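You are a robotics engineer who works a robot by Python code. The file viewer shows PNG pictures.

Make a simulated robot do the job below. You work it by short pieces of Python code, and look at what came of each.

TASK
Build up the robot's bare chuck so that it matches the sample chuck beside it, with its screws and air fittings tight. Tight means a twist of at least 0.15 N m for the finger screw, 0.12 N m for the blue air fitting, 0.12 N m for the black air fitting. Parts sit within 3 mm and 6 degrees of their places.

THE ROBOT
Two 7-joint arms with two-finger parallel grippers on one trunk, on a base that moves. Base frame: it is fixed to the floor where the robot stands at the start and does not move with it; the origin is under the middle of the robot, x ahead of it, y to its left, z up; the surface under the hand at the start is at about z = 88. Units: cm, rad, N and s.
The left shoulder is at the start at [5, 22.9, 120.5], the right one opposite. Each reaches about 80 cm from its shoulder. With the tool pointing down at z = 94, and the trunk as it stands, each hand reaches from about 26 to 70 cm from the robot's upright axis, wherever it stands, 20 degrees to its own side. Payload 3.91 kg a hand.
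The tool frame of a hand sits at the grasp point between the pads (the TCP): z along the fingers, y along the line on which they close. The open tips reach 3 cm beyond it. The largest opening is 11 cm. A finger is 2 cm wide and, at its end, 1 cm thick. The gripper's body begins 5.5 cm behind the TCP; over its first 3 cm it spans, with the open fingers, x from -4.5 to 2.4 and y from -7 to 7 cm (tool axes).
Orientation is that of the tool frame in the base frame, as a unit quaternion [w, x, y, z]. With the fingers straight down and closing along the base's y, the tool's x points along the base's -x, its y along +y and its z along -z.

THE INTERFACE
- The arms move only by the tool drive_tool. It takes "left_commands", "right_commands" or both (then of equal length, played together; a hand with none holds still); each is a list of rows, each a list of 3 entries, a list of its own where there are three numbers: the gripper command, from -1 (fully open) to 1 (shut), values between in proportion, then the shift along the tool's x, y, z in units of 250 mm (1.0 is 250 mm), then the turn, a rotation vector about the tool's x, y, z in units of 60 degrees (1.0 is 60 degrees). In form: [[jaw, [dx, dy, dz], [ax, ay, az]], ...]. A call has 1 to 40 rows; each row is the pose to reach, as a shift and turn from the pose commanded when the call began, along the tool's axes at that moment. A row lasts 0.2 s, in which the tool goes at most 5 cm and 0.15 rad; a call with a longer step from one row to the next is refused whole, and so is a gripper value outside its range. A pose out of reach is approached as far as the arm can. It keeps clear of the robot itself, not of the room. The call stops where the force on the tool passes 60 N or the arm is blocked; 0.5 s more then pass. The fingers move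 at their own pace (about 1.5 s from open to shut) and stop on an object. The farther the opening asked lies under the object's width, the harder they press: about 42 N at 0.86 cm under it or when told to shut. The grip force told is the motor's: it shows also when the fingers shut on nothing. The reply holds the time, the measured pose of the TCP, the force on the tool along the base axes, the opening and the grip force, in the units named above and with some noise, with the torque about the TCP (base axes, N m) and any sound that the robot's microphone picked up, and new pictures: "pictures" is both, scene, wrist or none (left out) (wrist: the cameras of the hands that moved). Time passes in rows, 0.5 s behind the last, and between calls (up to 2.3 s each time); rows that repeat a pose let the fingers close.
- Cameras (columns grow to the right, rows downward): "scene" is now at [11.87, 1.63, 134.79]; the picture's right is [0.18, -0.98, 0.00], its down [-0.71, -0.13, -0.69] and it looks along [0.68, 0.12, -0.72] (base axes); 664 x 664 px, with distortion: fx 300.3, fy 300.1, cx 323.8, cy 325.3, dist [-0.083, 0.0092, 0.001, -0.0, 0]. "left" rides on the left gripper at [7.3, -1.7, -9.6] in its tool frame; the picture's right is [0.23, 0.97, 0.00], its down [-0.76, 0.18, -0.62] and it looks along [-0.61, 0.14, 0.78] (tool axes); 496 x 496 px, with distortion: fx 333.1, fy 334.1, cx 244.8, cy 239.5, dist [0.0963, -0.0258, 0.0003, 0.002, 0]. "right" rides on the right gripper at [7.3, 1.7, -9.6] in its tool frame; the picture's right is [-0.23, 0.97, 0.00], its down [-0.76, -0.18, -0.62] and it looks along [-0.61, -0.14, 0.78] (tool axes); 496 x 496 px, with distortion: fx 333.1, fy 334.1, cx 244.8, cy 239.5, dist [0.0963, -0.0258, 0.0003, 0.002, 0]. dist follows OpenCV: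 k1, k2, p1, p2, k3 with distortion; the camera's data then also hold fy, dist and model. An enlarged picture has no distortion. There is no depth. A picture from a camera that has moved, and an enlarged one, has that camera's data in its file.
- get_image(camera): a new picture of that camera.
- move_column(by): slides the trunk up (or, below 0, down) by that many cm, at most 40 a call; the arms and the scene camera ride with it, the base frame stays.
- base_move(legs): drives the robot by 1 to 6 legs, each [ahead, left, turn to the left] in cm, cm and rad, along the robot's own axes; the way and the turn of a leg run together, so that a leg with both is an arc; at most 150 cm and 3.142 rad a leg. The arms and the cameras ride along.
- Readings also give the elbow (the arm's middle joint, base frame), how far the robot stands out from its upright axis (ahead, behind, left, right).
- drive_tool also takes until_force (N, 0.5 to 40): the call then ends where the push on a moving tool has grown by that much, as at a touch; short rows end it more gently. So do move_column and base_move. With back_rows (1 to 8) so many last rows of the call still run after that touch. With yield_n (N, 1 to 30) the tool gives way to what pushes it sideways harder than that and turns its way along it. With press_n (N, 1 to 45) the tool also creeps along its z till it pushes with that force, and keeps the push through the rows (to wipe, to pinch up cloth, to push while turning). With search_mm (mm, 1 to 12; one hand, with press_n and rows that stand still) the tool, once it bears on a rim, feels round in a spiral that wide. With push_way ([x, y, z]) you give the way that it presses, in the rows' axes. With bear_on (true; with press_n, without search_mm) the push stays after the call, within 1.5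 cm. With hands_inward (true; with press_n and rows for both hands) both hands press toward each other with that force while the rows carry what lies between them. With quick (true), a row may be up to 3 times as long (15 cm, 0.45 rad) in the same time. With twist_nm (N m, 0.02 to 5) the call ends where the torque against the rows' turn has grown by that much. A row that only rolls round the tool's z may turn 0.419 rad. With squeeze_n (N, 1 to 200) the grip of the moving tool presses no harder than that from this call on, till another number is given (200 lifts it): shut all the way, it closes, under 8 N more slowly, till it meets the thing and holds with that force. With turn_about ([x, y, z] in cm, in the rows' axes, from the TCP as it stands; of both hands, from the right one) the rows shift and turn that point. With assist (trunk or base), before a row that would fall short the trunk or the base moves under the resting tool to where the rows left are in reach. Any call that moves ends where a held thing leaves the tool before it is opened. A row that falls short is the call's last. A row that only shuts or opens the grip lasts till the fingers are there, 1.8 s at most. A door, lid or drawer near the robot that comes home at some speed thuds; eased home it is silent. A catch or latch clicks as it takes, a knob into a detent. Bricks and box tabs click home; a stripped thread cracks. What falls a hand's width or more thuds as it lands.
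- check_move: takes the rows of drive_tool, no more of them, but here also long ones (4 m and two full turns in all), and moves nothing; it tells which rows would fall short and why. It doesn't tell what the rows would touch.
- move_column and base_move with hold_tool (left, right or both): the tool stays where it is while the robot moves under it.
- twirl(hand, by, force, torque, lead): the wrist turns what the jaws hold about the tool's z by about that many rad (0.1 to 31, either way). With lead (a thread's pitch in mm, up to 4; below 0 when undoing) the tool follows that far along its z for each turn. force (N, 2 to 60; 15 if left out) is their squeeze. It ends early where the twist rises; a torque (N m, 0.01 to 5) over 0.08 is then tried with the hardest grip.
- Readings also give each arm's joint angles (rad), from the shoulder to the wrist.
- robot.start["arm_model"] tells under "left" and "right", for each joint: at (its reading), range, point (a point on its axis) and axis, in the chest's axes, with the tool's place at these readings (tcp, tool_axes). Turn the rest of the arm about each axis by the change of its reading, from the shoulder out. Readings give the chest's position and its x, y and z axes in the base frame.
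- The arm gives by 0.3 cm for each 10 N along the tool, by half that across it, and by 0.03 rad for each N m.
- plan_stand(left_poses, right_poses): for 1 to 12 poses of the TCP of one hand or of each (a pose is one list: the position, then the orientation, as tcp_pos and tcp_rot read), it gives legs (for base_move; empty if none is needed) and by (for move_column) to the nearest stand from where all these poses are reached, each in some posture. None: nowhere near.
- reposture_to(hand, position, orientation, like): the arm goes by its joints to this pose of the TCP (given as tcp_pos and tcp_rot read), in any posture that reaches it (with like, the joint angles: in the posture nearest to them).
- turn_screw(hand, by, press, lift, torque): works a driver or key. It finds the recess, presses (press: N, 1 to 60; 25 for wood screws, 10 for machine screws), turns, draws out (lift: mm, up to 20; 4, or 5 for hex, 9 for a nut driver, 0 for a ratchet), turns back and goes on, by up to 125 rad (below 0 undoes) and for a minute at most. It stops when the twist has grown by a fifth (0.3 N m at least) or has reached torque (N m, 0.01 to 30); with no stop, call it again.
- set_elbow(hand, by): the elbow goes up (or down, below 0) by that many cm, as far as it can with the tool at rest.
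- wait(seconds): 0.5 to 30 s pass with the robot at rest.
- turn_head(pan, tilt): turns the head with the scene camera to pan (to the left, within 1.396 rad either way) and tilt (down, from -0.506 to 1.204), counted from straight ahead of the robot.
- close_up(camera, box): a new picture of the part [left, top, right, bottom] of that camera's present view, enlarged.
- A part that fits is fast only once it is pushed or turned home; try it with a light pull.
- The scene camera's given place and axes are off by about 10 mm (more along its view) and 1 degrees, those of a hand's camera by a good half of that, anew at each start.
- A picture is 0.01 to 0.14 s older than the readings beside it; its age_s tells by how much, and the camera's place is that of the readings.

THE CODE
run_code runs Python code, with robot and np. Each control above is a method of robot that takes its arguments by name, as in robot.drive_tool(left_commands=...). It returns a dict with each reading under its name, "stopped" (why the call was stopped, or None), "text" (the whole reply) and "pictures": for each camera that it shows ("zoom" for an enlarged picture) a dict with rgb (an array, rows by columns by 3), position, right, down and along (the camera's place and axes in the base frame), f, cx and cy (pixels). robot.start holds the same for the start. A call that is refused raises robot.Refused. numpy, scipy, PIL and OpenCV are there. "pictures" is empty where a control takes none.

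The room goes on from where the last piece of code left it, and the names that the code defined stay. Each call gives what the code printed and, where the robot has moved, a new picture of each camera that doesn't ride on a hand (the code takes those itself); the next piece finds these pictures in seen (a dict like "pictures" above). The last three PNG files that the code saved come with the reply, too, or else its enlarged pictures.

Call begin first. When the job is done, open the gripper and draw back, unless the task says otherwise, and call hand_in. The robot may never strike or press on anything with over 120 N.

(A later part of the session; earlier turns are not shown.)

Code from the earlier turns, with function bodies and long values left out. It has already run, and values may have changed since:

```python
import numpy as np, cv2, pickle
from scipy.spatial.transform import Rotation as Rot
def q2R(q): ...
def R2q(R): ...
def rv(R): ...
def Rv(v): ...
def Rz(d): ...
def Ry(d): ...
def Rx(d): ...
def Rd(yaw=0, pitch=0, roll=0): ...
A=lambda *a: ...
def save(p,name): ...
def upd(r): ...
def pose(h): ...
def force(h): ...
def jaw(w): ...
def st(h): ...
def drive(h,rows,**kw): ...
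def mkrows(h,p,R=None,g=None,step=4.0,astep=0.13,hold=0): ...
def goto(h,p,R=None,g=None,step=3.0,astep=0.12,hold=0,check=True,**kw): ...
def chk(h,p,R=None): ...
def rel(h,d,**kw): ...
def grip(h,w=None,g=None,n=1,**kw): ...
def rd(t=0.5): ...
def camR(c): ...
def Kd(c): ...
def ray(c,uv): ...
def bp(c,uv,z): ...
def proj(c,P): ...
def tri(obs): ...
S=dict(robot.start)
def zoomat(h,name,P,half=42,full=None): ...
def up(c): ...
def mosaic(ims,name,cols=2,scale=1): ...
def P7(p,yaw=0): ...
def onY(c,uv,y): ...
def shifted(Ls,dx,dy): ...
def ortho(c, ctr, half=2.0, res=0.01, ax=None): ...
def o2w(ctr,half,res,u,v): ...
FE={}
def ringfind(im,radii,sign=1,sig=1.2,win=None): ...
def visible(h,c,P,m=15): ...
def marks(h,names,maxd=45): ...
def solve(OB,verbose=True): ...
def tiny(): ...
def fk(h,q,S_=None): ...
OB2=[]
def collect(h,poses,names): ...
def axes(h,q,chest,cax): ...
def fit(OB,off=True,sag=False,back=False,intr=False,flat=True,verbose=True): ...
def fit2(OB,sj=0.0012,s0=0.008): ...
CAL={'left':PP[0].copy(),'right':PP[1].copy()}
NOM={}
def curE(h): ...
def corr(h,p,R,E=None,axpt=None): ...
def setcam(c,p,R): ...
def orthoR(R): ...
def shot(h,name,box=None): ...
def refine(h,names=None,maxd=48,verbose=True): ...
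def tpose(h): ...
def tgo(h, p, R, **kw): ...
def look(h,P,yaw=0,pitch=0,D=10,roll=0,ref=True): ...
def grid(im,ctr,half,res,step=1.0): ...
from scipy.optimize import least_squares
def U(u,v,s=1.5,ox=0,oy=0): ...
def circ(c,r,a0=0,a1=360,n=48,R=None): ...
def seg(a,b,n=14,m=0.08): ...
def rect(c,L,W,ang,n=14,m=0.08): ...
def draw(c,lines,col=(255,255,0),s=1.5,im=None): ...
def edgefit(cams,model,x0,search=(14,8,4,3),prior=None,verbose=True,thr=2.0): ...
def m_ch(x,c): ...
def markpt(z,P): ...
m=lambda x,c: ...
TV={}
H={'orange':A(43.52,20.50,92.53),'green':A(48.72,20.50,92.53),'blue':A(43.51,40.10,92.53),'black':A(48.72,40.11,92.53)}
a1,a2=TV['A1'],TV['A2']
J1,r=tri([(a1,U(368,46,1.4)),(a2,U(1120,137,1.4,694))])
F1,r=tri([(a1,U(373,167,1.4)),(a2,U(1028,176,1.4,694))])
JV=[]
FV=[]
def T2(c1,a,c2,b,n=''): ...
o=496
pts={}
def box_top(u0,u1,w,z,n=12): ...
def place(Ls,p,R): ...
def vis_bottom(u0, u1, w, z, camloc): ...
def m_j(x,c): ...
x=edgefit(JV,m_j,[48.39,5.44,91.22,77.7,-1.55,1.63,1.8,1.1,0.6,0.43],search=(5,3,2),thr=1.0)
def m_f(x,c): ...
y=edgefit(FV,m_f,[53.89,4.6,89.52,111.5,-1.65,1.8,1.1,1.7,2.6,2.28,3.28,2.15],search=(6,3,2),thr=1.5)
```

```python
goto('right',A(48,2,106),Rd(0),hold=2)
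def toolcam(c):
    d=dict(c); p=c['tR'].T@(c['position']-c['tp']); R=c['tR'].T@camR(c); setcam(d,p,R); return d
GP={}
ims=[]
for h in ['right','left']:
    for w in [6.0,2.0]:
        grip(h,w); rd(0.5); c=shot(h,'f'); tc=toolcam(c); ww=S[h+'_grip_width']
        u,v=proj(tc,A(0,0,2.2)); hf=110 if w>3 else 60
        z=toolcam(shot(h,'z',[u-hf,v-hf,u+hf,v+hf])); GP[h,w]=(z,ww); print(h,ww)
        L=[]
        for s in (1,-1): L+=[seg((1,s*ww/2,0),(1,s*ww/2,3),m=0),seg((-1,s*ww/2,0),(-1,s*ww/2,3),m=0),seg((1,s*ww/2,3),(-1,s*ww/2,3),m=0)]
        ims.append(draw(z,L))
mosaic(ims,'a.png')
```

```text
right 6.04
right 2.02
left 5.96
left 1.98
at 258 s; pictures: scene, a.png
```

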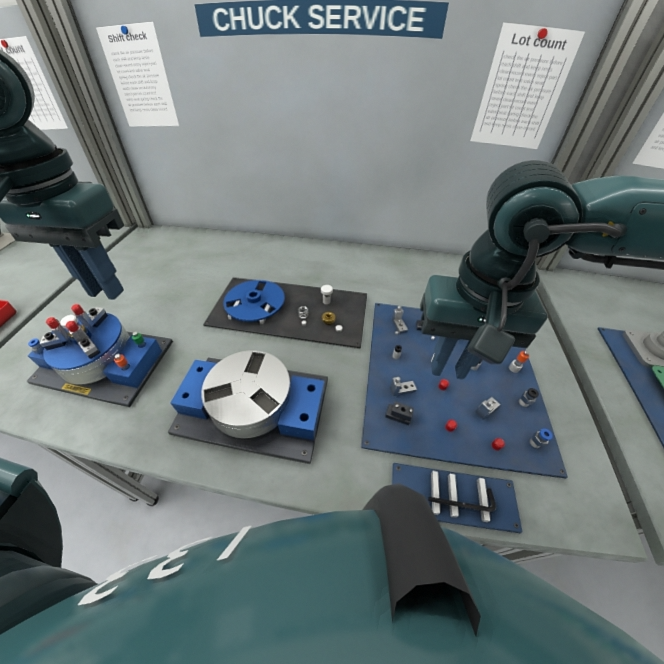

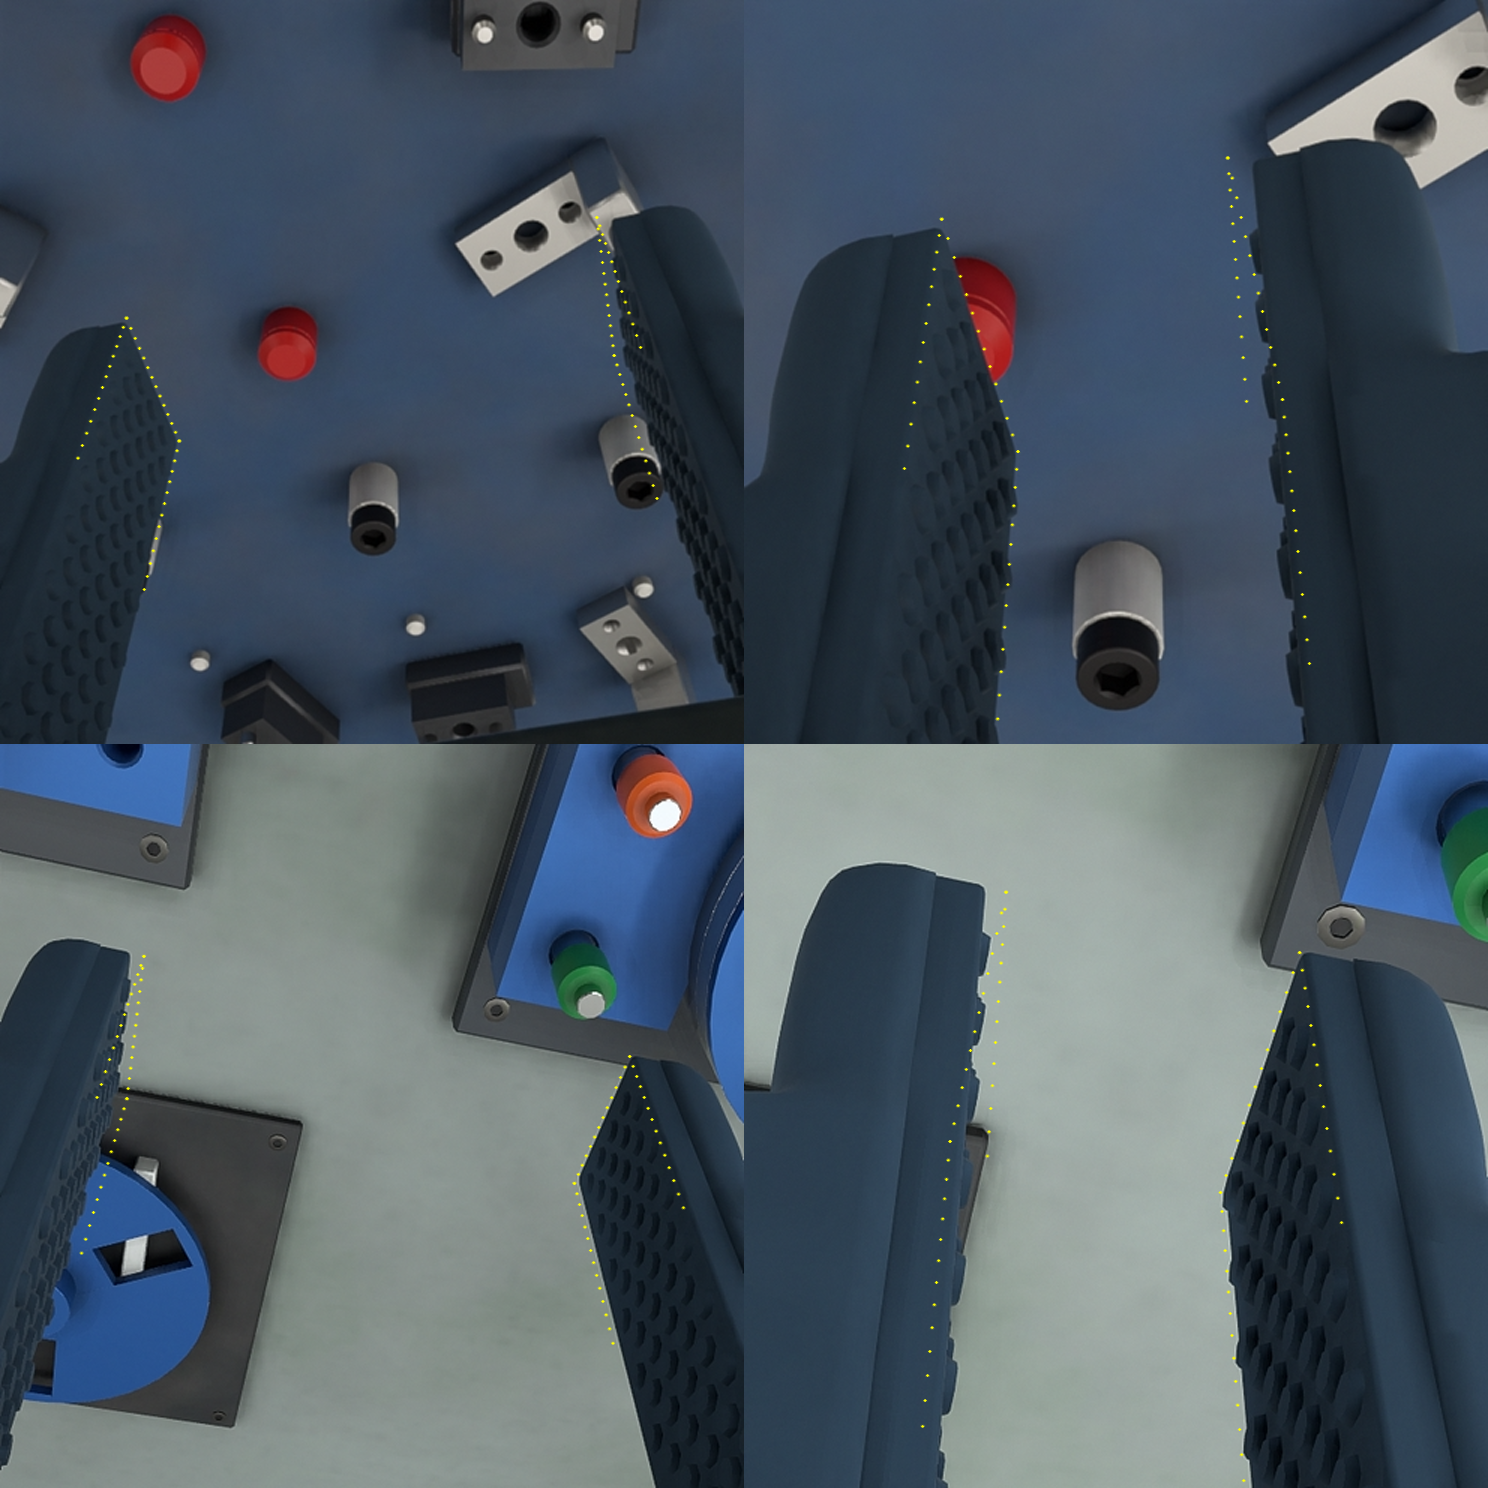

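```python
GF={}; ims=[]
for h in ['right','left']:
    for w in [1.0,5.0,10.0]:
        grip(h,w); rd(0.5); c=shot(h,'f'); tc=toolcam(c); ww=S[h+'_grip_width']
        for s in (-1,1):
            P=A(1,s*(ww/2+0.4),3); u,v=proj(tc,P)
            z=toolcam(shot(h,'z',[u-42,v-42,u+42,v+42])); GF[h,w,s]=(z,ww,P)
            im=z['rgb'][148:348,148:348].astype(float); im=np.clip((im/110)**0.8*255,0,255).astype(np.uint8); ims.append(im)
mosaic(ims,'a.png',cols=6,scale=1.25)
```

```text
at 266 s; pictures: scene, a.png
```

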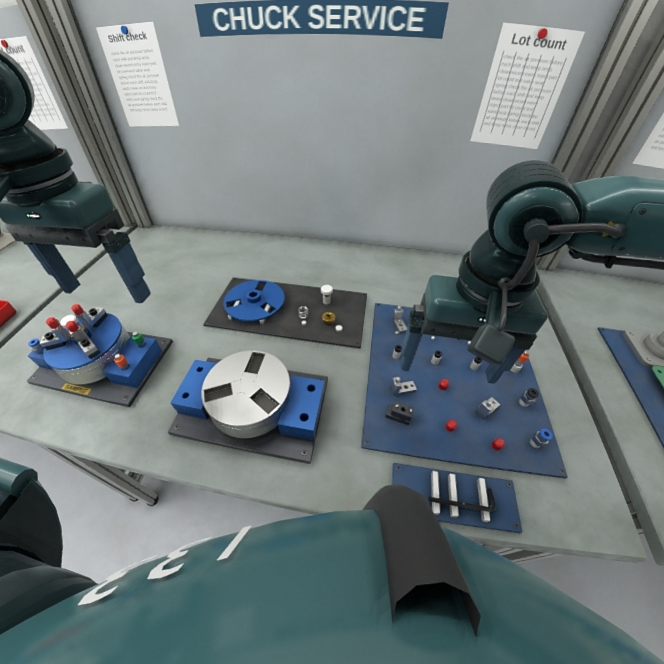

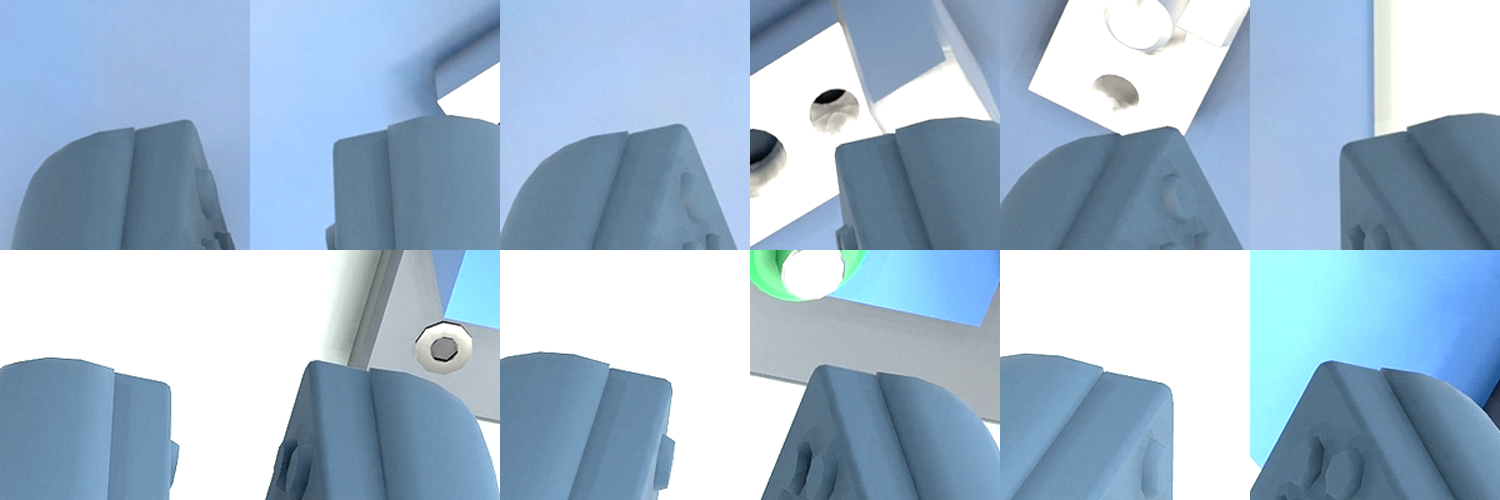

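```python
px=[(135,127),(388,125),(629,131),(896,128),(1122,134),(1407,127),(114,368),(370,368),(609,364),(877,372),(1103,367),(1381,369)]
k=0
for h in ['right','left']:
    ob=[]
    for w in [1.0,5.0,10.0]:
        for s in (-1,1):
            u,v=px[k]; uv=U(u,v,1.25,250*(k%6),250*(k//6))+148; k+=1; z,ww,P=GF[h,w,s]; ob.append((z,ww,s,uv))
    def res(x): return np.concatenate([proj(z,A(x[0],x[1],x[2])+Rv([x[4],0,x[5]])@A(0,s*(ww/2+x[3]),0))-uv for z,ww,s,uv in ob])
    s_=least_squares(res,[1,0,3,0.4,0,0]); print(h,s_.x.round(3),s_.fun.round(1))
tiny()
```

```text
right [ 1.048  0.095  2.817  0.409 -0.004 -0.001] [ 0.7  0.1  0.5  0.8 -0.9  0.6 -0.3  0.3  0.2 -0.9 -0.1 -0.8]
left [ 1.043 -0.053  2.975  0.423  0.003  0.001] [-0.9  0.4 -0.1  0.1  1.2  0.  -0.1  0.4 -0.3 -0.4  0.3 -0.6]
at 266 s; pictures: t.png
```

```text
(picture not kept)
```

```python
FP={'right':A(1.048,0.095,2.817),'left':A(1.043,-0.053,2.975)}
FC={}
for h in FP:  # finger point in the true camera frame
    p=NOM[h][0]+NOM[h][1]@CAL[h][:3]; R=NOM[h][1]@Rv(CAL[h][3:6]); FC[h]=R.T@(FP[h]-p)
NOM={'left':(A(7.30,-1.705,-9.61),NOM['left'][1]),'right':(A(7.30,1.705,-9.61),NOM['right'][1])}
def fit3(OB,sj=0.0010,s0=0.007):
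    fn=sorted({o['n'] for o in OB}); pids=sorted({o['pid'] for o in OB}); NP=13
    H=np.array([o['h']=='right' for o in OB]).astype(int); cp=np.array([o['cp'] for o in OB]); cR=np.array([o['cR'] for o in OB]); d=np.array([o['d'] for o in OB])
    ax=np.array([o['ax'] for o in OB]); pt=np.array([o['pt'] for o in OB]); fi=np.array([fn.index(o['n']) for o in OB]); pi=np.array([pids.index(o['pid']) for o in OB])
    J=np.cross(ax,cp[:,None,:]-pt); nF=3*len(fn)
    def fps(PP): return [NOM[h][0]+NOM[h][1]@(PP[k,:3]+Rv(PP[k,3:6])@FC[h]) for k,h in enumerate(['left','right'])]
    def res(x,pr=True):
        PP=x[:2*NP].reshape(2,NP); P=PP[H]; F=x[2*NP:2*NP+nF].reshape(-1,3); E=x[2*NP+nF:].reshape(-1,7)
        dq=P[:,6:13]+E[pi]
        w=np.einsum('ni,nij->nj',dq,ax); p=cp+np.einsum('ni,nij->nj',dq,J)
        R=Rot.from_rotvec(w).as_matrix()@cR
        p=p+np.einsum('nij,nj->ni',R,P[:,:3]); R=R@Rot.from_rotvec(P[:,3:6]).as_matrix()
        v=np.einsum('nij,nj->ni',R,d); W=F[fi]-p; r=W-v*(W*v).sum(1)[:,None]
        if not pr: return r
        a,b=fps(PP)
        pri=np.r_[(PP[:,:3]/0.4).ravel(),(PP[:,3:6]/0.008).ravel(),(PP[:,6:13]/0.002).ravel(),(E/sj).ravel(),(a-b)/0.02,a[1]/0.01,b[1]/0.01]*s0
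        fl=[]
        for grp in (['b1','b2','s2'],['c1','c2','c3','c4','t1','t2','t3','t4','k1','k2','k3','k4']):
            z=F[[fn.index(n) for n in grp if n in fn],2]; fl+=list((z-z.mean())*3)
        return np.r_[r.ravel(),pri,fl]
    x0=np.r_[np.zeros(2*NP),np.concatenate([FE[n] for n in fn]),np.zeros(7*len(pids))]
    s=least_squares(res,x0,x_scale='jac'); r=res(s.x,False); e=np.linalg.norm(r,axis=1)
    PP=s.x[:2*NP].reshape(2,NP); F={n:s.x[2*NP+3*i:2*NP+3*i+3] for i,n in enumerate(fn)}
    print('rms',np.sqrt((e**2).mean()).round(4),fps(PP))
    for k in range(2): print(' cam',PP[k,:3].round(3),np.degrees(PP[k,3:6]).round(2),'off',(PP[k,6:13]*1000).round(1))
    return PP,F
PP,F=fit3(OB2)
print({n:(F[n]-FE[n]).round(3).tolist() for n in F})
tiny()
```

```text
rms 0.0052 [array([ 1.03394542, -0.00277822,  2.90095567]), array([1.05703912, 0.00549405, 2.8888703 ])]
 cam [-0.098 -0.244  0.29 ] [-0.4  -0.36  0.15] off [-0.6  2.5 -1.8  1.3 -1.8  1.2 -0.2]
 cam [ 0.043 -0.001 -0.225] [-0.35  0.09  0.11] off [-0.7 -0.3  1.5  1.8 -0.4  2.2  0.4]
{'b1': [-0.009, 0.018, -0.02], 'b2': [0.003, 0.005, -0.02], 'c1': [-0.001, 0.03, -0.02], 'c2': [0.012, 0.017, -0.02], 'c3': [0.013, 0.022, -0.02], 'c4': [0.008, 0.036, -0.02], 'k1': [0.01, 0.001, -0.02], 'k2': [0.019, -0.003, -0.02], 'k3': [0.018, -0.004, -0.021], 'k4': [0.008, -0.002, -0.02], 's2': [-0.012, 0.029, -0.02], 't1': [0.008, 0.005, -0.018], 't2': [0.024, -0.001, -0.018], 't3': [0.012, 0.021, -0.018], 't4': [0.064, -0.037, -0.018]}
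at 266 s; pictures: t.png
```

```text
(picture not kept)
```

```python
for n in ['b3','b4']: FE[n]=FE[n]+A(0,0.015,-0.02)
for n in F: FE[n]=F[n].copy()
CAL={'left':PP[0].copy(),'right':PP[1].copy()}
CH=A(46.10,30.31,94.71)
for n in H: H[n]=H[n]+A(0,0.012,-0.02)
ZT=88.60
grip('right',11); goto('right',A(48,-14,114),Rd(0),hold=2); rd(1)
def scene_marks(names):
    c=shot('scene','f'); out=[]
    for n in names:
        P=FE[n]; z=zoomat('scene','z',P,half=55,full=c); im=ortho(z,P,2.0,0.0125)
        b=ringfind(im,np.arange(12,20,1.0),sig=2)
        W=o2w(P,2.0,0.0125,b[1],b[2]); d=(W-z['position'])@camR(z); d/=np.linalg.norm(d)
        out.append(dict(n=n,d=d,cp=z['pos0'],cR=z['R0'],sc=b[0],W=W))
    return out
ob=scene_marks(['b1','b2','c1','c2','c3','c4','t1','t2','t3','k1','k2','s2'])
print([(o['n'],round(o['sc'],2),(o['W']-FE[o['n']])[:2].round(2).tolist()) for o in ob])
def res(x):
    r=[]
    for o in ob:
        if o['sc']<0.55: continue
        p=o['cp']+o['cR']@x[:3]; v=o['cR']@Rv(x[3:])@o['d']; w=FE[o['n']]-p; r.append(w-v*(w@v))
    return np.concatenate(r)
s_=least_squares(res,np.zeros(6),loss='cauchy',f_scale=0.1); print(s_.x.round(4),np.linalg.norm(s_.fun.reshape(-1,3),axis=1).round(3))
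CAL['scene']=s_.x
b1,b2=TV['B1'],TV['B2']
PT={}
for n,a,b in [('blue',(208,750),(922,902)),('black',(265,914),(1050,936)),('orange',(301,1044),(1164,985))]:
    PT[n],r=tri([(b1,U(*a,1.4,0,694)),(b2,U(*b,1.4,694,694))]); print(n,PT[n].round(2),r)
PT['green']=bp(b1,U(331,1131,1.4,0,694),PT['orange'][2]); print(PT['green'])
tiny()
```

```text
[('b1', 0.85, [-0.41, -0.17]), ('b2', 0.86, [-0.47, -0.11]), ('c1', 0.76, [-0.39, -0.08]), ('c2', 0.76, [-0.66, -0.03]), ('c3', 0.74, [-0.74, -0.0]), ('c4', 0.7, [-0.34, -0.04]), ('t1', 0.84, [-0.52, -0.02]), ('t2', 0.81, [-0.61, 0.56]), ('t3', 0.77, [-0.76, 0.02]), ('k1', 0.85, [-0.5, 0.04]), ('k2', 0.81, [-0.54, 0.34]), ('s2', 0.84, [-0.36, -0.1])]
[-0.4898 -0.742  -0.0081 -0.0048  0.0082 -0.0063] [0.011 0.008 0.004 0.006 0.015 0.024 0.006 0.008 0.006 0.007 0.004 0.004]
blue [ 47.17 -16.5   92.33] [[-0.4, -1.0], [0.7, 0.1]]
black [ 54.6  -16.49  92.21] [[-0.1, -0.2], [0.2, 0.1]]
orange [ 62.14 -16.48  93.9 ] [[0.3, 0.6], [-0.7, -0.2]]
[ 69.4827121  -16.49927294  93.89834144]
at 269 s; pictures: scene, t.png
```

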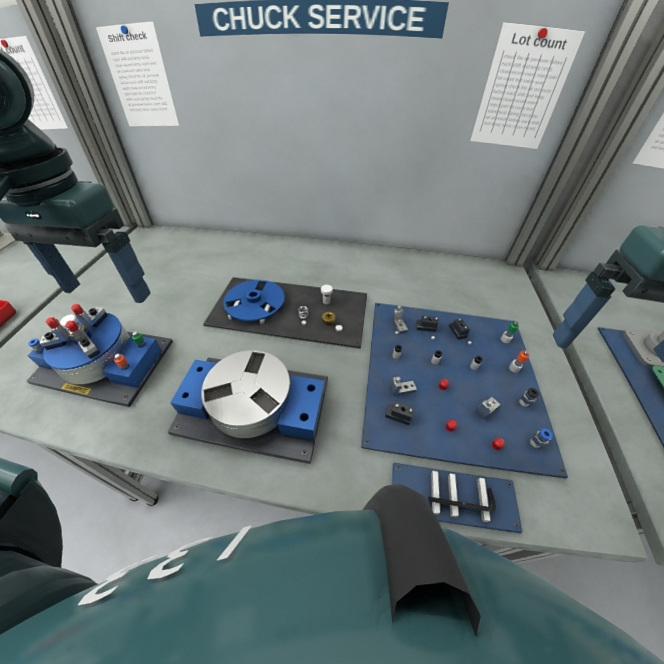

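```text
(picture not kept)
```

```python
PV={n:[] for n in PT}
for P,yaw,pit,ns in [(A(51,-16.5,91),-90,25,['blue','black']),(A(51,-16.5,91),0,-5,['blue','black']),(A(65.5,-16.5,92),0,0,['orange','green']),(A(65.5,-16.5,92),-70,22,['orange','green'])]:
    if look('right',P,yaw,pit,D=12):
        c=shot('right','f')
        for n in ns: PV[n].append(zoomat('right','z',PT[n]-A(0,0,1.8 if n in('blue','black') else 2.5),half=48,full=c))
mosaic([up(z) for n in PV for z in PV[n]],'a.png',cols=4,scale=0.75)
```

```text
refine right ['t2', 'k2'] shift [-0.013 -0.018 -0.014] res 0.003
no marks
refine right ['t4'] shift [0.024 0.006 0.041] res 0.001
refine right ['t4'] shift [-0.014  0.036 -0.023] res 0.001
at 283 s; pictures: scene, a.png
```

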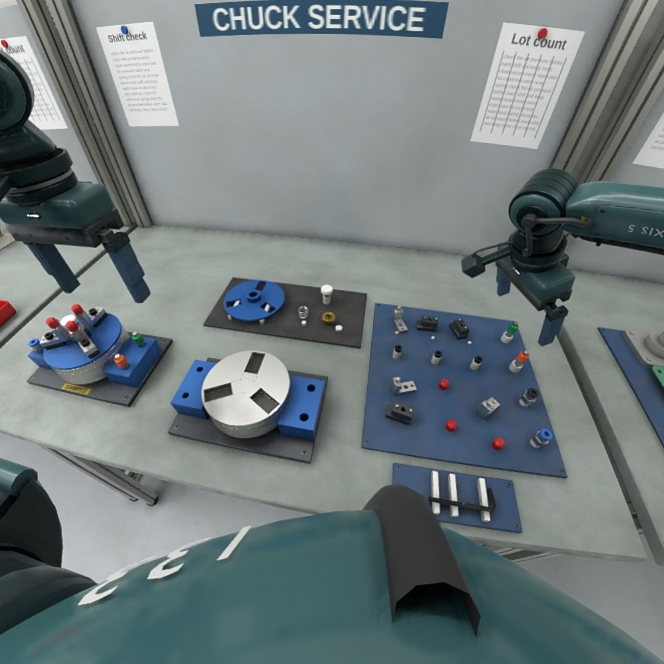

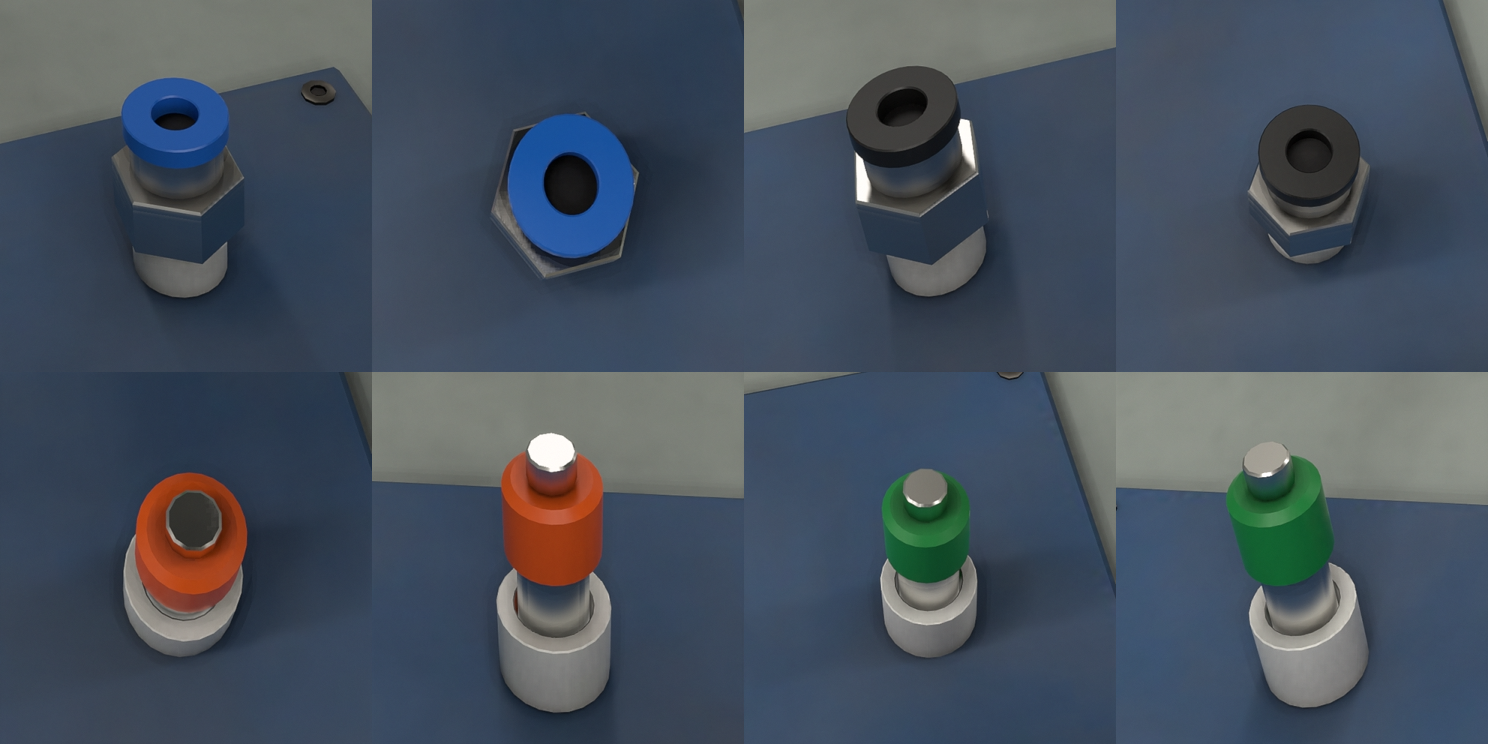

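```python
lib7=r'''
def az(c,p,R):
    d=R.T@(c['position']-p); return np.degrees(np.arctan2(d[1],d[0])),np.hypot(d[0],d[1])
def arc(c,p,R,r,z,kind='front',span=70,n=20):
    a,_=az(c,p,R); q=p+R[:,2]*z
    if kind=='full': return circ(q,r,a,a+360,36,R)
    if kind=='back': a+=180
    return circ(q,r,a-span,a+span,n,R)
def sil(c,p,R,r,z0,z1,n=12):
    a,d=az(c,p,R); b=np.degrees(np.arccos(min(0.99,r/max(d,1e-6)))); out=[]
    for s in (1,-1):
        e=R@A(r*np.cos(np.radians(a+s*b)),r*np.sin(np.radians(a+s*b)),0); out.append(seg(p+e+R[:,2]*z0,p+e+R[:,2]*z1,n))
    return out
I3=np.eye(3)
def tiltR(a,b): return Rv([np.radians(a),np.radians(b),0])
'''
exec(lib7); open('lib7.py','w').write(lib7)
def m_s(x,c):
    p=x[:3]; rp,rb,zb1,zb0,rs,rh,zh=x[3:10]
    return [arc(c,p,I3,rp-.06,0,'full'),arc(c,p,I3,rb,zb0),arc(c,p,I3,rb,zb1,'front'),arc(c,p,I3,rh,zh),arc(c,A(p[0],p[1],ZT),I3,rh,0)]+sil(c,p,I3,rb,zb0,zb1)+sil(c,p,I3,rh,ZT-p[2],zh)+(sil(c,p,I3,rs,zh+.1,zb0-.4) if az(c,p,I3)[1]>13 else [])
ims=[]
for n in ['orange','green']:
    x=edgefit(PV[n],m_s,[*PT[n],.39,.8,-.75,-2.2,.6,.95,-3.7],search=(14,8,4,2)); ims+=[draw(z,m_s(x,z),s=1)[::-1,::-1] for z in PV[n]]; PT[n]=x[:3]
def hexa(p,R,af,z,ang):
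    P=[p+R@A(af/np.sqrt(3)*np.cos(np.radians(ang+30+60*k)),af/np.sqrt(3)*np.sin(np.radians(ang+30+60*k)),z) for k in range(7)]
    return [seg(P[k-1 if k else 5],P[k],8,0.15) for k in range(6)]   # face k has its normal at ang+60k
def hexvis(c,p,R,af,z,ang,lim=75):
    a,_=az(c,p,R); return [s for k,s in enumerate(hexa(p,R,af,z,ang))]
def m_fit(x,c):
    p=x[:3]; rc,ri,zc,af,zh1,zh0,ang,rh=x[3:11]; a,d=az(c,A(*PT[nn]),I3)
    ks=[k for k in range(6) if abs((ANG0+60*k-a+180)%360-180)<(70 if d>6 else 100)]
    L=[arc(c,p,I3,rc,-.03,'back',80),arc(c,p,I3,ri,0,'full'),arc(c,p,I3,rc,zc)]+[hexa(p,I3,af-.06,zh1,ang)[k] for k in ks]
    if d>6: L+=[hexa(p,I3,af,zh0,ang)[k] for k in ks]+[arc(c,A(p[0],p[1],ZT),I3,rh,0,span=60)]
    return L
for nn,z,a,b in [('blue',PV['blue'][1],(546,279),(621,259)),('black',PV['black'][1],(1292,235),(1354,222))]:
    ox=372 if nn=='blue' else 1116
    pa=bp(z,495-U(*a,0.75,ox),PT[nn][2]-1.1); pb=bp(z,495-U(*b,0.75,ox),PT[nn][2]-1.1); d=pb-pa; ANG0=(np.degrees(np.arctan2(d[1],d[0]))+90)%60; print(nn,ANG0,np.linalg.norm(d)*np.sqrt(3))
    x=edgefit(PV[nn],m_fit,[*PT[nn],.8,.36,-.35,1.85,-1.1,-2.3,ANG0,.85],search=(14,8,4,2),thr=1.2); ims+=[draw(z,m_fit(x,z),s=1)[::-1,::-1] for z in PV[nn]]; PT[nn+'_x']=x
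mosaic([i[50:450,80:420] for i in ims],'a.png',cols=4)
```

```text
fit [ 62.192 -16.542  93.81    0.423   0.807  -0.738  -2.138   0.606   0.967  -3.593] n 346 med 0.55 inl 0.79
Traceback (most recent call last):
  File "code36", line 24, in <module>
    x=edgefit(PV[n],m_s,[*PT[n],.39,.8,-.75,-2.2,.6,.95,-3.7],search=(14,8,4,2)); ims+=[draw(z,m_s(x,z),s=1)[::-1,::-1] for z in PV[n]]; PT[n]=x[:3]
ValueError: operands could not be broadcast together with shapes (12,2) (36,2)
at 283 s; pictures: none, as the robot has not moved
```

```python
def m_s(x,c):
    p=x[:3]; rp,rb,zb1,zb0,rs,rh,zh=x[3:10]
    return [arc(c,p,I3,rp-.06,0,'full'),arc(c,p,I3,rb,zb0),arc(c,p,I3,rb,zb1,'front'),arc(c,p,I3,rh,zh),arc(c,A(p[0],p[1],ZT),I3,rh,0)]+sil(c,p,I3,rb,zb0,zb1)+sil(c,p,I3,rh,ZT-p[2],zh)+(sil(c,p,I3,rs,zh+.1,zb0-.4) if az(c,PT[n],I3)[1]>13 else [])
ims=[]
for n in ['orange','green']:
    x=edgefit(PV[n],m_s,[PT[n][0],-16.54,93.81,.42,.8,-.74,-2.14,.6,.96,-3.6],search=(14,8,4,2),prior=[1,1,.1,.02,.02,.05,.05,.02,.02,.05]); ims+=[draw(z,m_s(x,z),s=1)[::-1,::-1] for z in PV[n]]; PT[n]=x[:3]
def hexa(p,R,af,z,ang):
    P=[p+R@A(af/np.sqrt(3)*np.cos(np.radians(ang+30+60*k)),af/np.sqrt(3)*np.sin(np.radians(ang+30+60*k)),z) for k in range(7)]
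    return [seg(P[k-1 if k else 5],P[k],8,0.15) for k in range(6)]   # face k has its normal at ang+60k
def m_fit(x,c):
    p=x[:3]; rc,ri,zc,af,zh1,zh0,ang,rh=x[3:11]; a,d=az(c,A(*PT[nn]),I3)
    ks=[k for k in range(6) if abs((ANG0+60*k-a+180)%360-180)<(70 if d>6 else 100)]
    L=[arc(c,p,I3,rc,-.03,'back',80),arc(c,p,I3,ri,0,'full'),arc(c,p,I3,rc,zc)]+[hexa(p,I3,af-.06,zh1,ang)[k] for k in ks]
    if d>6: L+=[hexa(p,I3,af,zh0,ang)[k] for k in ks]+[arc(c,A(p[0],p[1],ZT),I3,rh,0,span=60)]
    return L
for nn,z,a,b in [('blue',PV['blue'][1],(546,279),(621,259)),('black',PV['black'][1],(1292,235),(1354,222))]:
    ox=372 if nn=='blue' else 1116
    pa=bp(z,495-U(*a,0.75,ox),PT[nn][2]-1.1); pb=bp(z,495-U(*b,0.75,ox),PT[nn][2]-1.1); d=pb-pa; ANG0=(np.degrees(np.arctan2(d[1],d[0]))+90)%60; print(nn,ANG0,np.linalg.norm(d)*np.sqrt(3))
    x=edgefit(PV[nn],m_fit,[PT[nn][0],PT[nn][1],92.25,.8,.36,-.35,1.85,-1.1,-2.3,ANG0,.85],search=(14,8,4,2),thr=1.2); ims+=[draw(z,m_fit(x,z),s=1)[::-1,::-1] for z in PV[nn]]; PT[nn+'_x']=x
mosaic([i[50:450,80:420] for i in ims],'a.png',cols=4)
```

```text
fit [ 62.192 -16.542  93.81    0.422   0.807  -0.738  -2.139   0.606   0.967  -3.593] n 357 med 0.53 inl 0.79
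fit [ 69.69  -16.535  93.762   0.453   0.789  -0.72   -2.119   0.594   0.956  -3.578] n 361 med 0.26 inl 0.94
blue 59.82859954447021 1.932097398090063
fit [ 47.062 -16.604  92.072   0.907   0.384  -0.024   1.766  -1.285  -2.265  60.083   0.782] n 174 med 0.57 inl 0.87
black 59.820504582096405 1.9471617935382295
fit [ 54.631 -16.629  92.083   0.851   0.318  -0.343   2.297  -0.976  -2.134  59.944   0.888] n 198 med 0.67 inl 0.74
at 283 s; pictures: a.png
```

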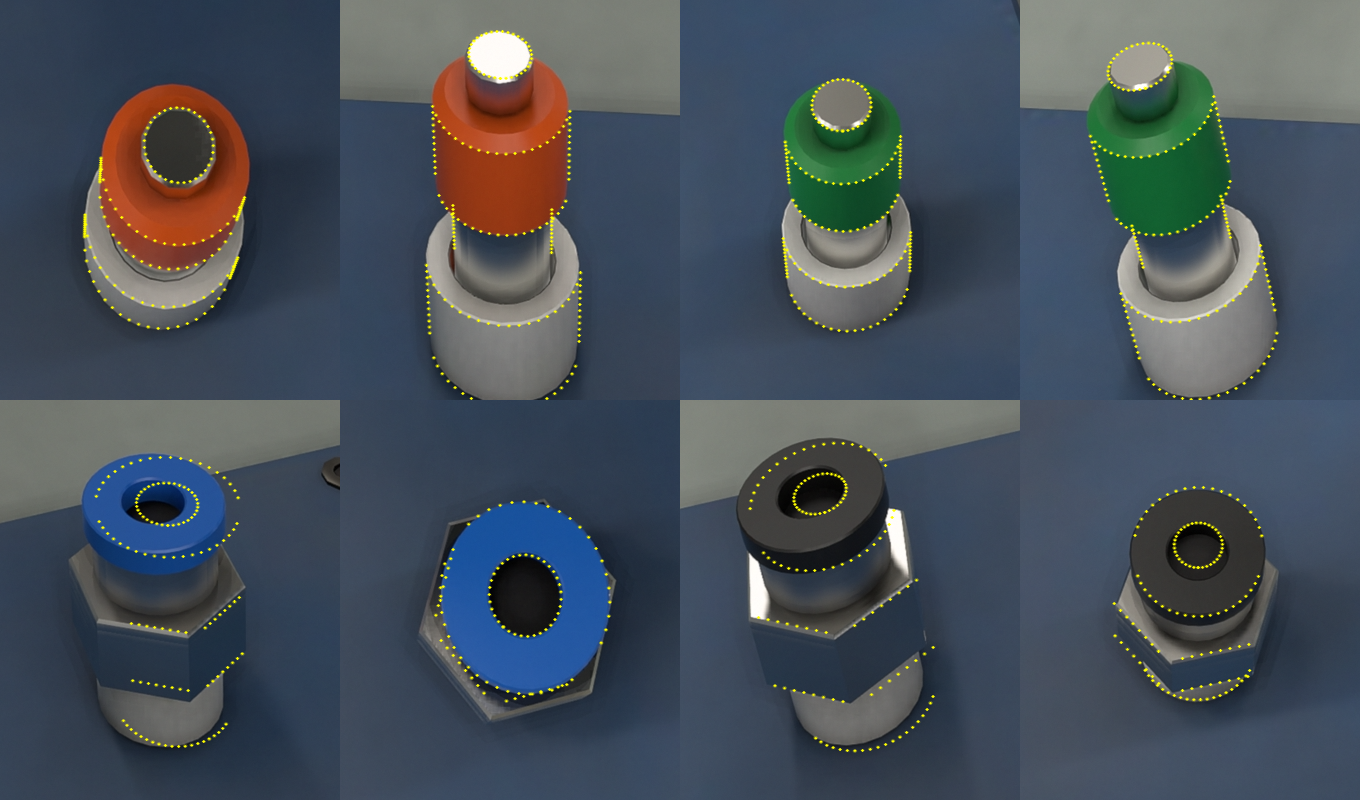

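```python
ims=[]
for nn,x0 in [('blue',47.19),('black',54.69)]:
    PT[nn]=A(x0,-16.54,92.2); ANG0=0
    x=edgefit(PV[nn][:1],m_fit,[x0,-16.54,92.2,.85,.38,-.35,1.9,-1.15,-2.35,0,.83],search=(8,4,2),thr=1.2,prior=[.02,.001,1,1,1,1,1,1,1,3,1]); ims+=[draw(z,m_fit(x,z),s=1)[::-1,::-1] for z in PV[nn][:1]]
goto('right',A(52,-14,112),Rd(0))
SC=A(49.05,63.25,95)
grip('left',11)
SV=[]
for yaw,pit in [(0,20),(60,22)]:
    if look('left',SC+A(0,-1,2),yaw,pit,D=17):
        c=shot('left','f'); SV.append(dict(full=c,mid=zoomat('left','z',SC+A(0,0,3),half=60,full=c),sen=zoomat('left','z',SC+A(0,-9.8,0),half=60,full=c),fit=zoomat('left','z',SC+A(0,9.8,-1),half=50,full=c)))
mosaic([up(v[k]) for v in SV for k in ('mid','sen','fit')],'a.png',cols=3); mosaic([i[50:450,80:420] for i in ims],'b.png')
```

```text
fit [ 47.268 -16.54   92.225   0.907   0.393  -0.333   2.356  -0.96   -2.104   0.121   0.682] n 132 med 0.19 inl 0.95
fit [ 54.726 -16.54   92.213   0.913   0.397  -0.321   1.863  -1.248  -2.395   0.104   0.701] n 139 med 0.37 inl 0.94
refine left ['c1'] shift [0.003 0.059 0.025] res 0.002
refine left ['s1'] shift [-0.004  0.08   0.077] res 0.006
at 292 s; pictures: scene, a.png, b.png
```

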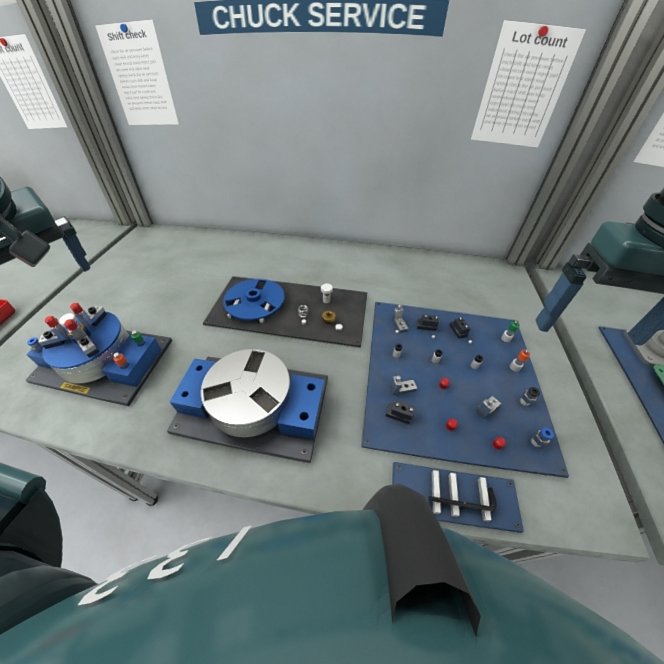

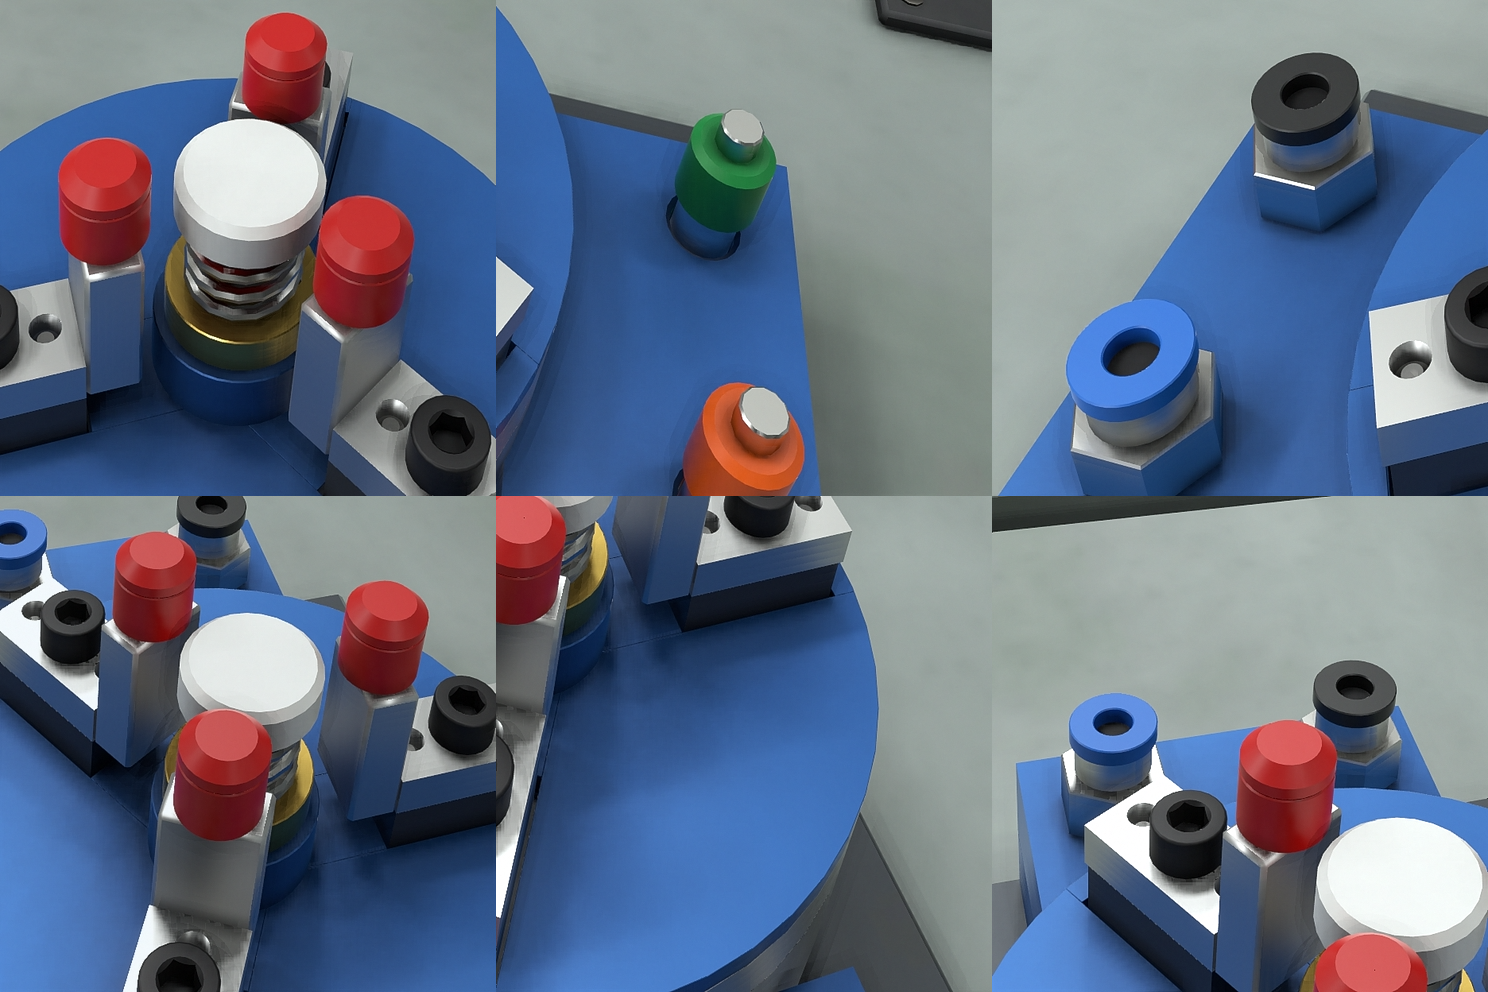

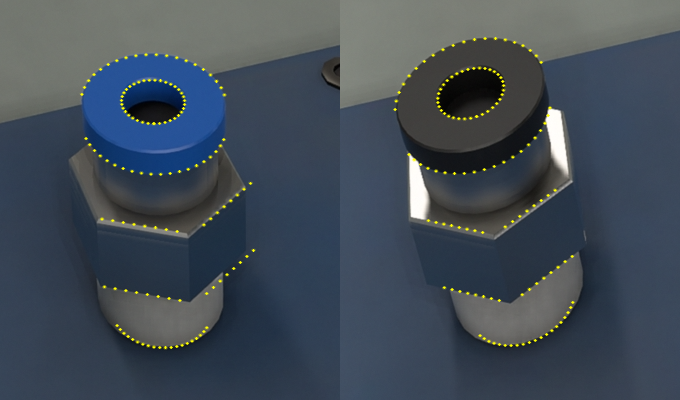

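```python
def W(u,v): return (495-(u%496),495-(v%496))
m0,m1=SV[0]['mid'],SV[1]['mid']
pl=T2(m0,W(250,172),m1,W(251,657),'plunger')
c0=T2(m0,W(286,34),m1,W(387,601),'cap far')
c1_=T2(m0,W(105,161),m1,W(157,550),'cap left')
c2_=T2(m0,W(365,223),m1,W(223,733),'cap right')
print('centre',(c0+c1_+c2_)/3,[np.linalg.norm((c-pl)[:2]).round(2) for c in (c0,c1_,c2_)])
sc_=T2(m0,W(451,428),m1,W(180,976),'screw right'); print(np.linalg.norm((sc_-pl)[:2]))
T2(SV[0]['fit'],W(1131,350),SV[1]['fit'],W(1113,718),'blue'); T2(SV[0]['fit'],W(1305,91),SV[1]['fit'],W(1354,685),'black')
z=SV[0]['sen']
for n,uv,dx in [('green',W(742,127),2.6),('orange',W(764,412),-2.6)]:
    v=ray(z,uv)[0]; o_=z['position']; t=(pl[0]+dx-o_[0])/v[0]; print(n,o_+v*t)
tiny()
```

```text
plunger [ 48.924  63.309 100.239] [[0.4, 2.1], [1.1, -1.7]]
cap far [ 51.434  63.315 101.059] [[0.2, 0.8], [0.4, -0.7]]
cap left [ 47.74   65.464 101.076] [[0.0, 0.0], [0.0, -0.0]]
cap right [ 47.703  61.181 101.08 ] [[-0.0, -0.2], [-0.1, 0.2]]
centre [ 48.95888504  63.3201134  101.07170782] [np.float64(2.51), np.float64(2.46), np.float64(2.45)]
screw right [46.685 59.286 98.025] [[0.3, 0.9], [0.5, -0.7]]
4.604140691502572
blue [46.33  73.034 95.211] [[0.3, 3.5], [1.5, -2.0]]
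black [51.493 73.044 95.188] [[0.3, 2.4], [1.0, -1.7]]
green [51.52435273 53.54858583 95.9031506 ]
orange [46.32435273 53.54965932 95.94007643]
at 292 s; pictures: t.png
```

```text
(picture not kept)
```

```python
lib8=r'''
def mv(h,d=(0,0,0),dR=None,g=None,step=2.0,astep=0.1,hold=1,**kw):
    p0,R0=pose(h)
    return goto(h,p0+np.array(d,float),None if dR is None else dR@R0,g=g,step=step,astep=astep,hold=hold,**kw)
def servo(h,p,R,tol=0.025,atol=0.003,n=4,step=2.5,verbose=False,**kw):
    for i in range(n+1):
        pt,Rt=tpose(h); d=np.array(p,float)-pt; dR=R@Rt.T; a=np.linalg.norm(rv(dR))
        if (np.linalg.norm(d)<tol and a<atol) or i==n: break
        r=mv(h,d,dR,step=step,hold=2,**kw)
        if r['stopped']: return False
    if verbose or np.linalg.norm(d)>0.1: print('servo left',d.round(3),round(a,4),i)
    return True
def travel(h,p,R,zsafe=106,check=True):
    p0,R0=pose(h); p=np.array(p,float)
    if p0[2]<zsafe-0.3:
        goto(h,A(p0[0],p0[1],zsafe),None,step=2.5)
    q=A(p[0],p[1],max(zsafe,p[2]))
    t=chk(h,q,R)
    if 'every row' not in t: raise Exception(t)
    r=goto(h,q,R,step=3.5,astep=0.13,hold=1)
    if r['stopped']: raise Exception('stopped')
def zoomP(h,P,half=48,name='z'):
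    return zoomat(h,name,P,half=half)
def toT(c,P): return c['tR'].T@(np.array(P)-c['tp'])
def toW(c,P): return c['tp']+c['tR']@np.array(P)
def Fm(h,t=0.6):
    r=rd(t); return np.array(r[h+'_mean force'])
'''
exec(lib8); open('lib8.py','w').write(lib8)
goto('left',A(44,50,114),Rd(0))
def m_sens(x,c,held=False):
    p=x[:3]; R=tiltR(x[3],x[4]) if len(x)>3 else I3
    L=[arc(c,p,R,.375,-.02,'full'),arc(c,p,R,.8,-2.13,span=60),arc(c,p,R,.8,-.73,'front',span=60)]
    if not held: L+=sil(c,p,R,.8,-2.13,-.73)+[arc(c,p,R,.96,-3.59)]
    return L
h='right'; P=A(62.19,-16.54,93.8)
grip(h,3.6); travel(h,P+A(0,0,6),Rd(0)); servo(h,P+A(0,0,4.5),Rd(0),verbose=True)
z=zoomP(h,P-A(0,0,2),60); x=edgefit([z],m_sens,P,search=(14,8,4,2),prior=[1,1,.005]); print(x-P)
save(draw(z,m_sens(x,z)),'a.png'); st(h)
```

```text
servo left [-0.063 -0.079  0.17 ] 0.0052 4
fit [ 62.141 -16.519  93.801] n 121 med 0.23 inl 0.81
[-0.04882723  0.02097162  0.00065634]
right p [ 62.26 -16.61  98.25] yaw -0.1 z [-0.004 -0.002 -1.   ] F [0. 0. 1.] T [-0.01, -0.01, -0.03] w 3.63 gf 0.1 stop None
at 301 s; pictures: scene, a.png
```

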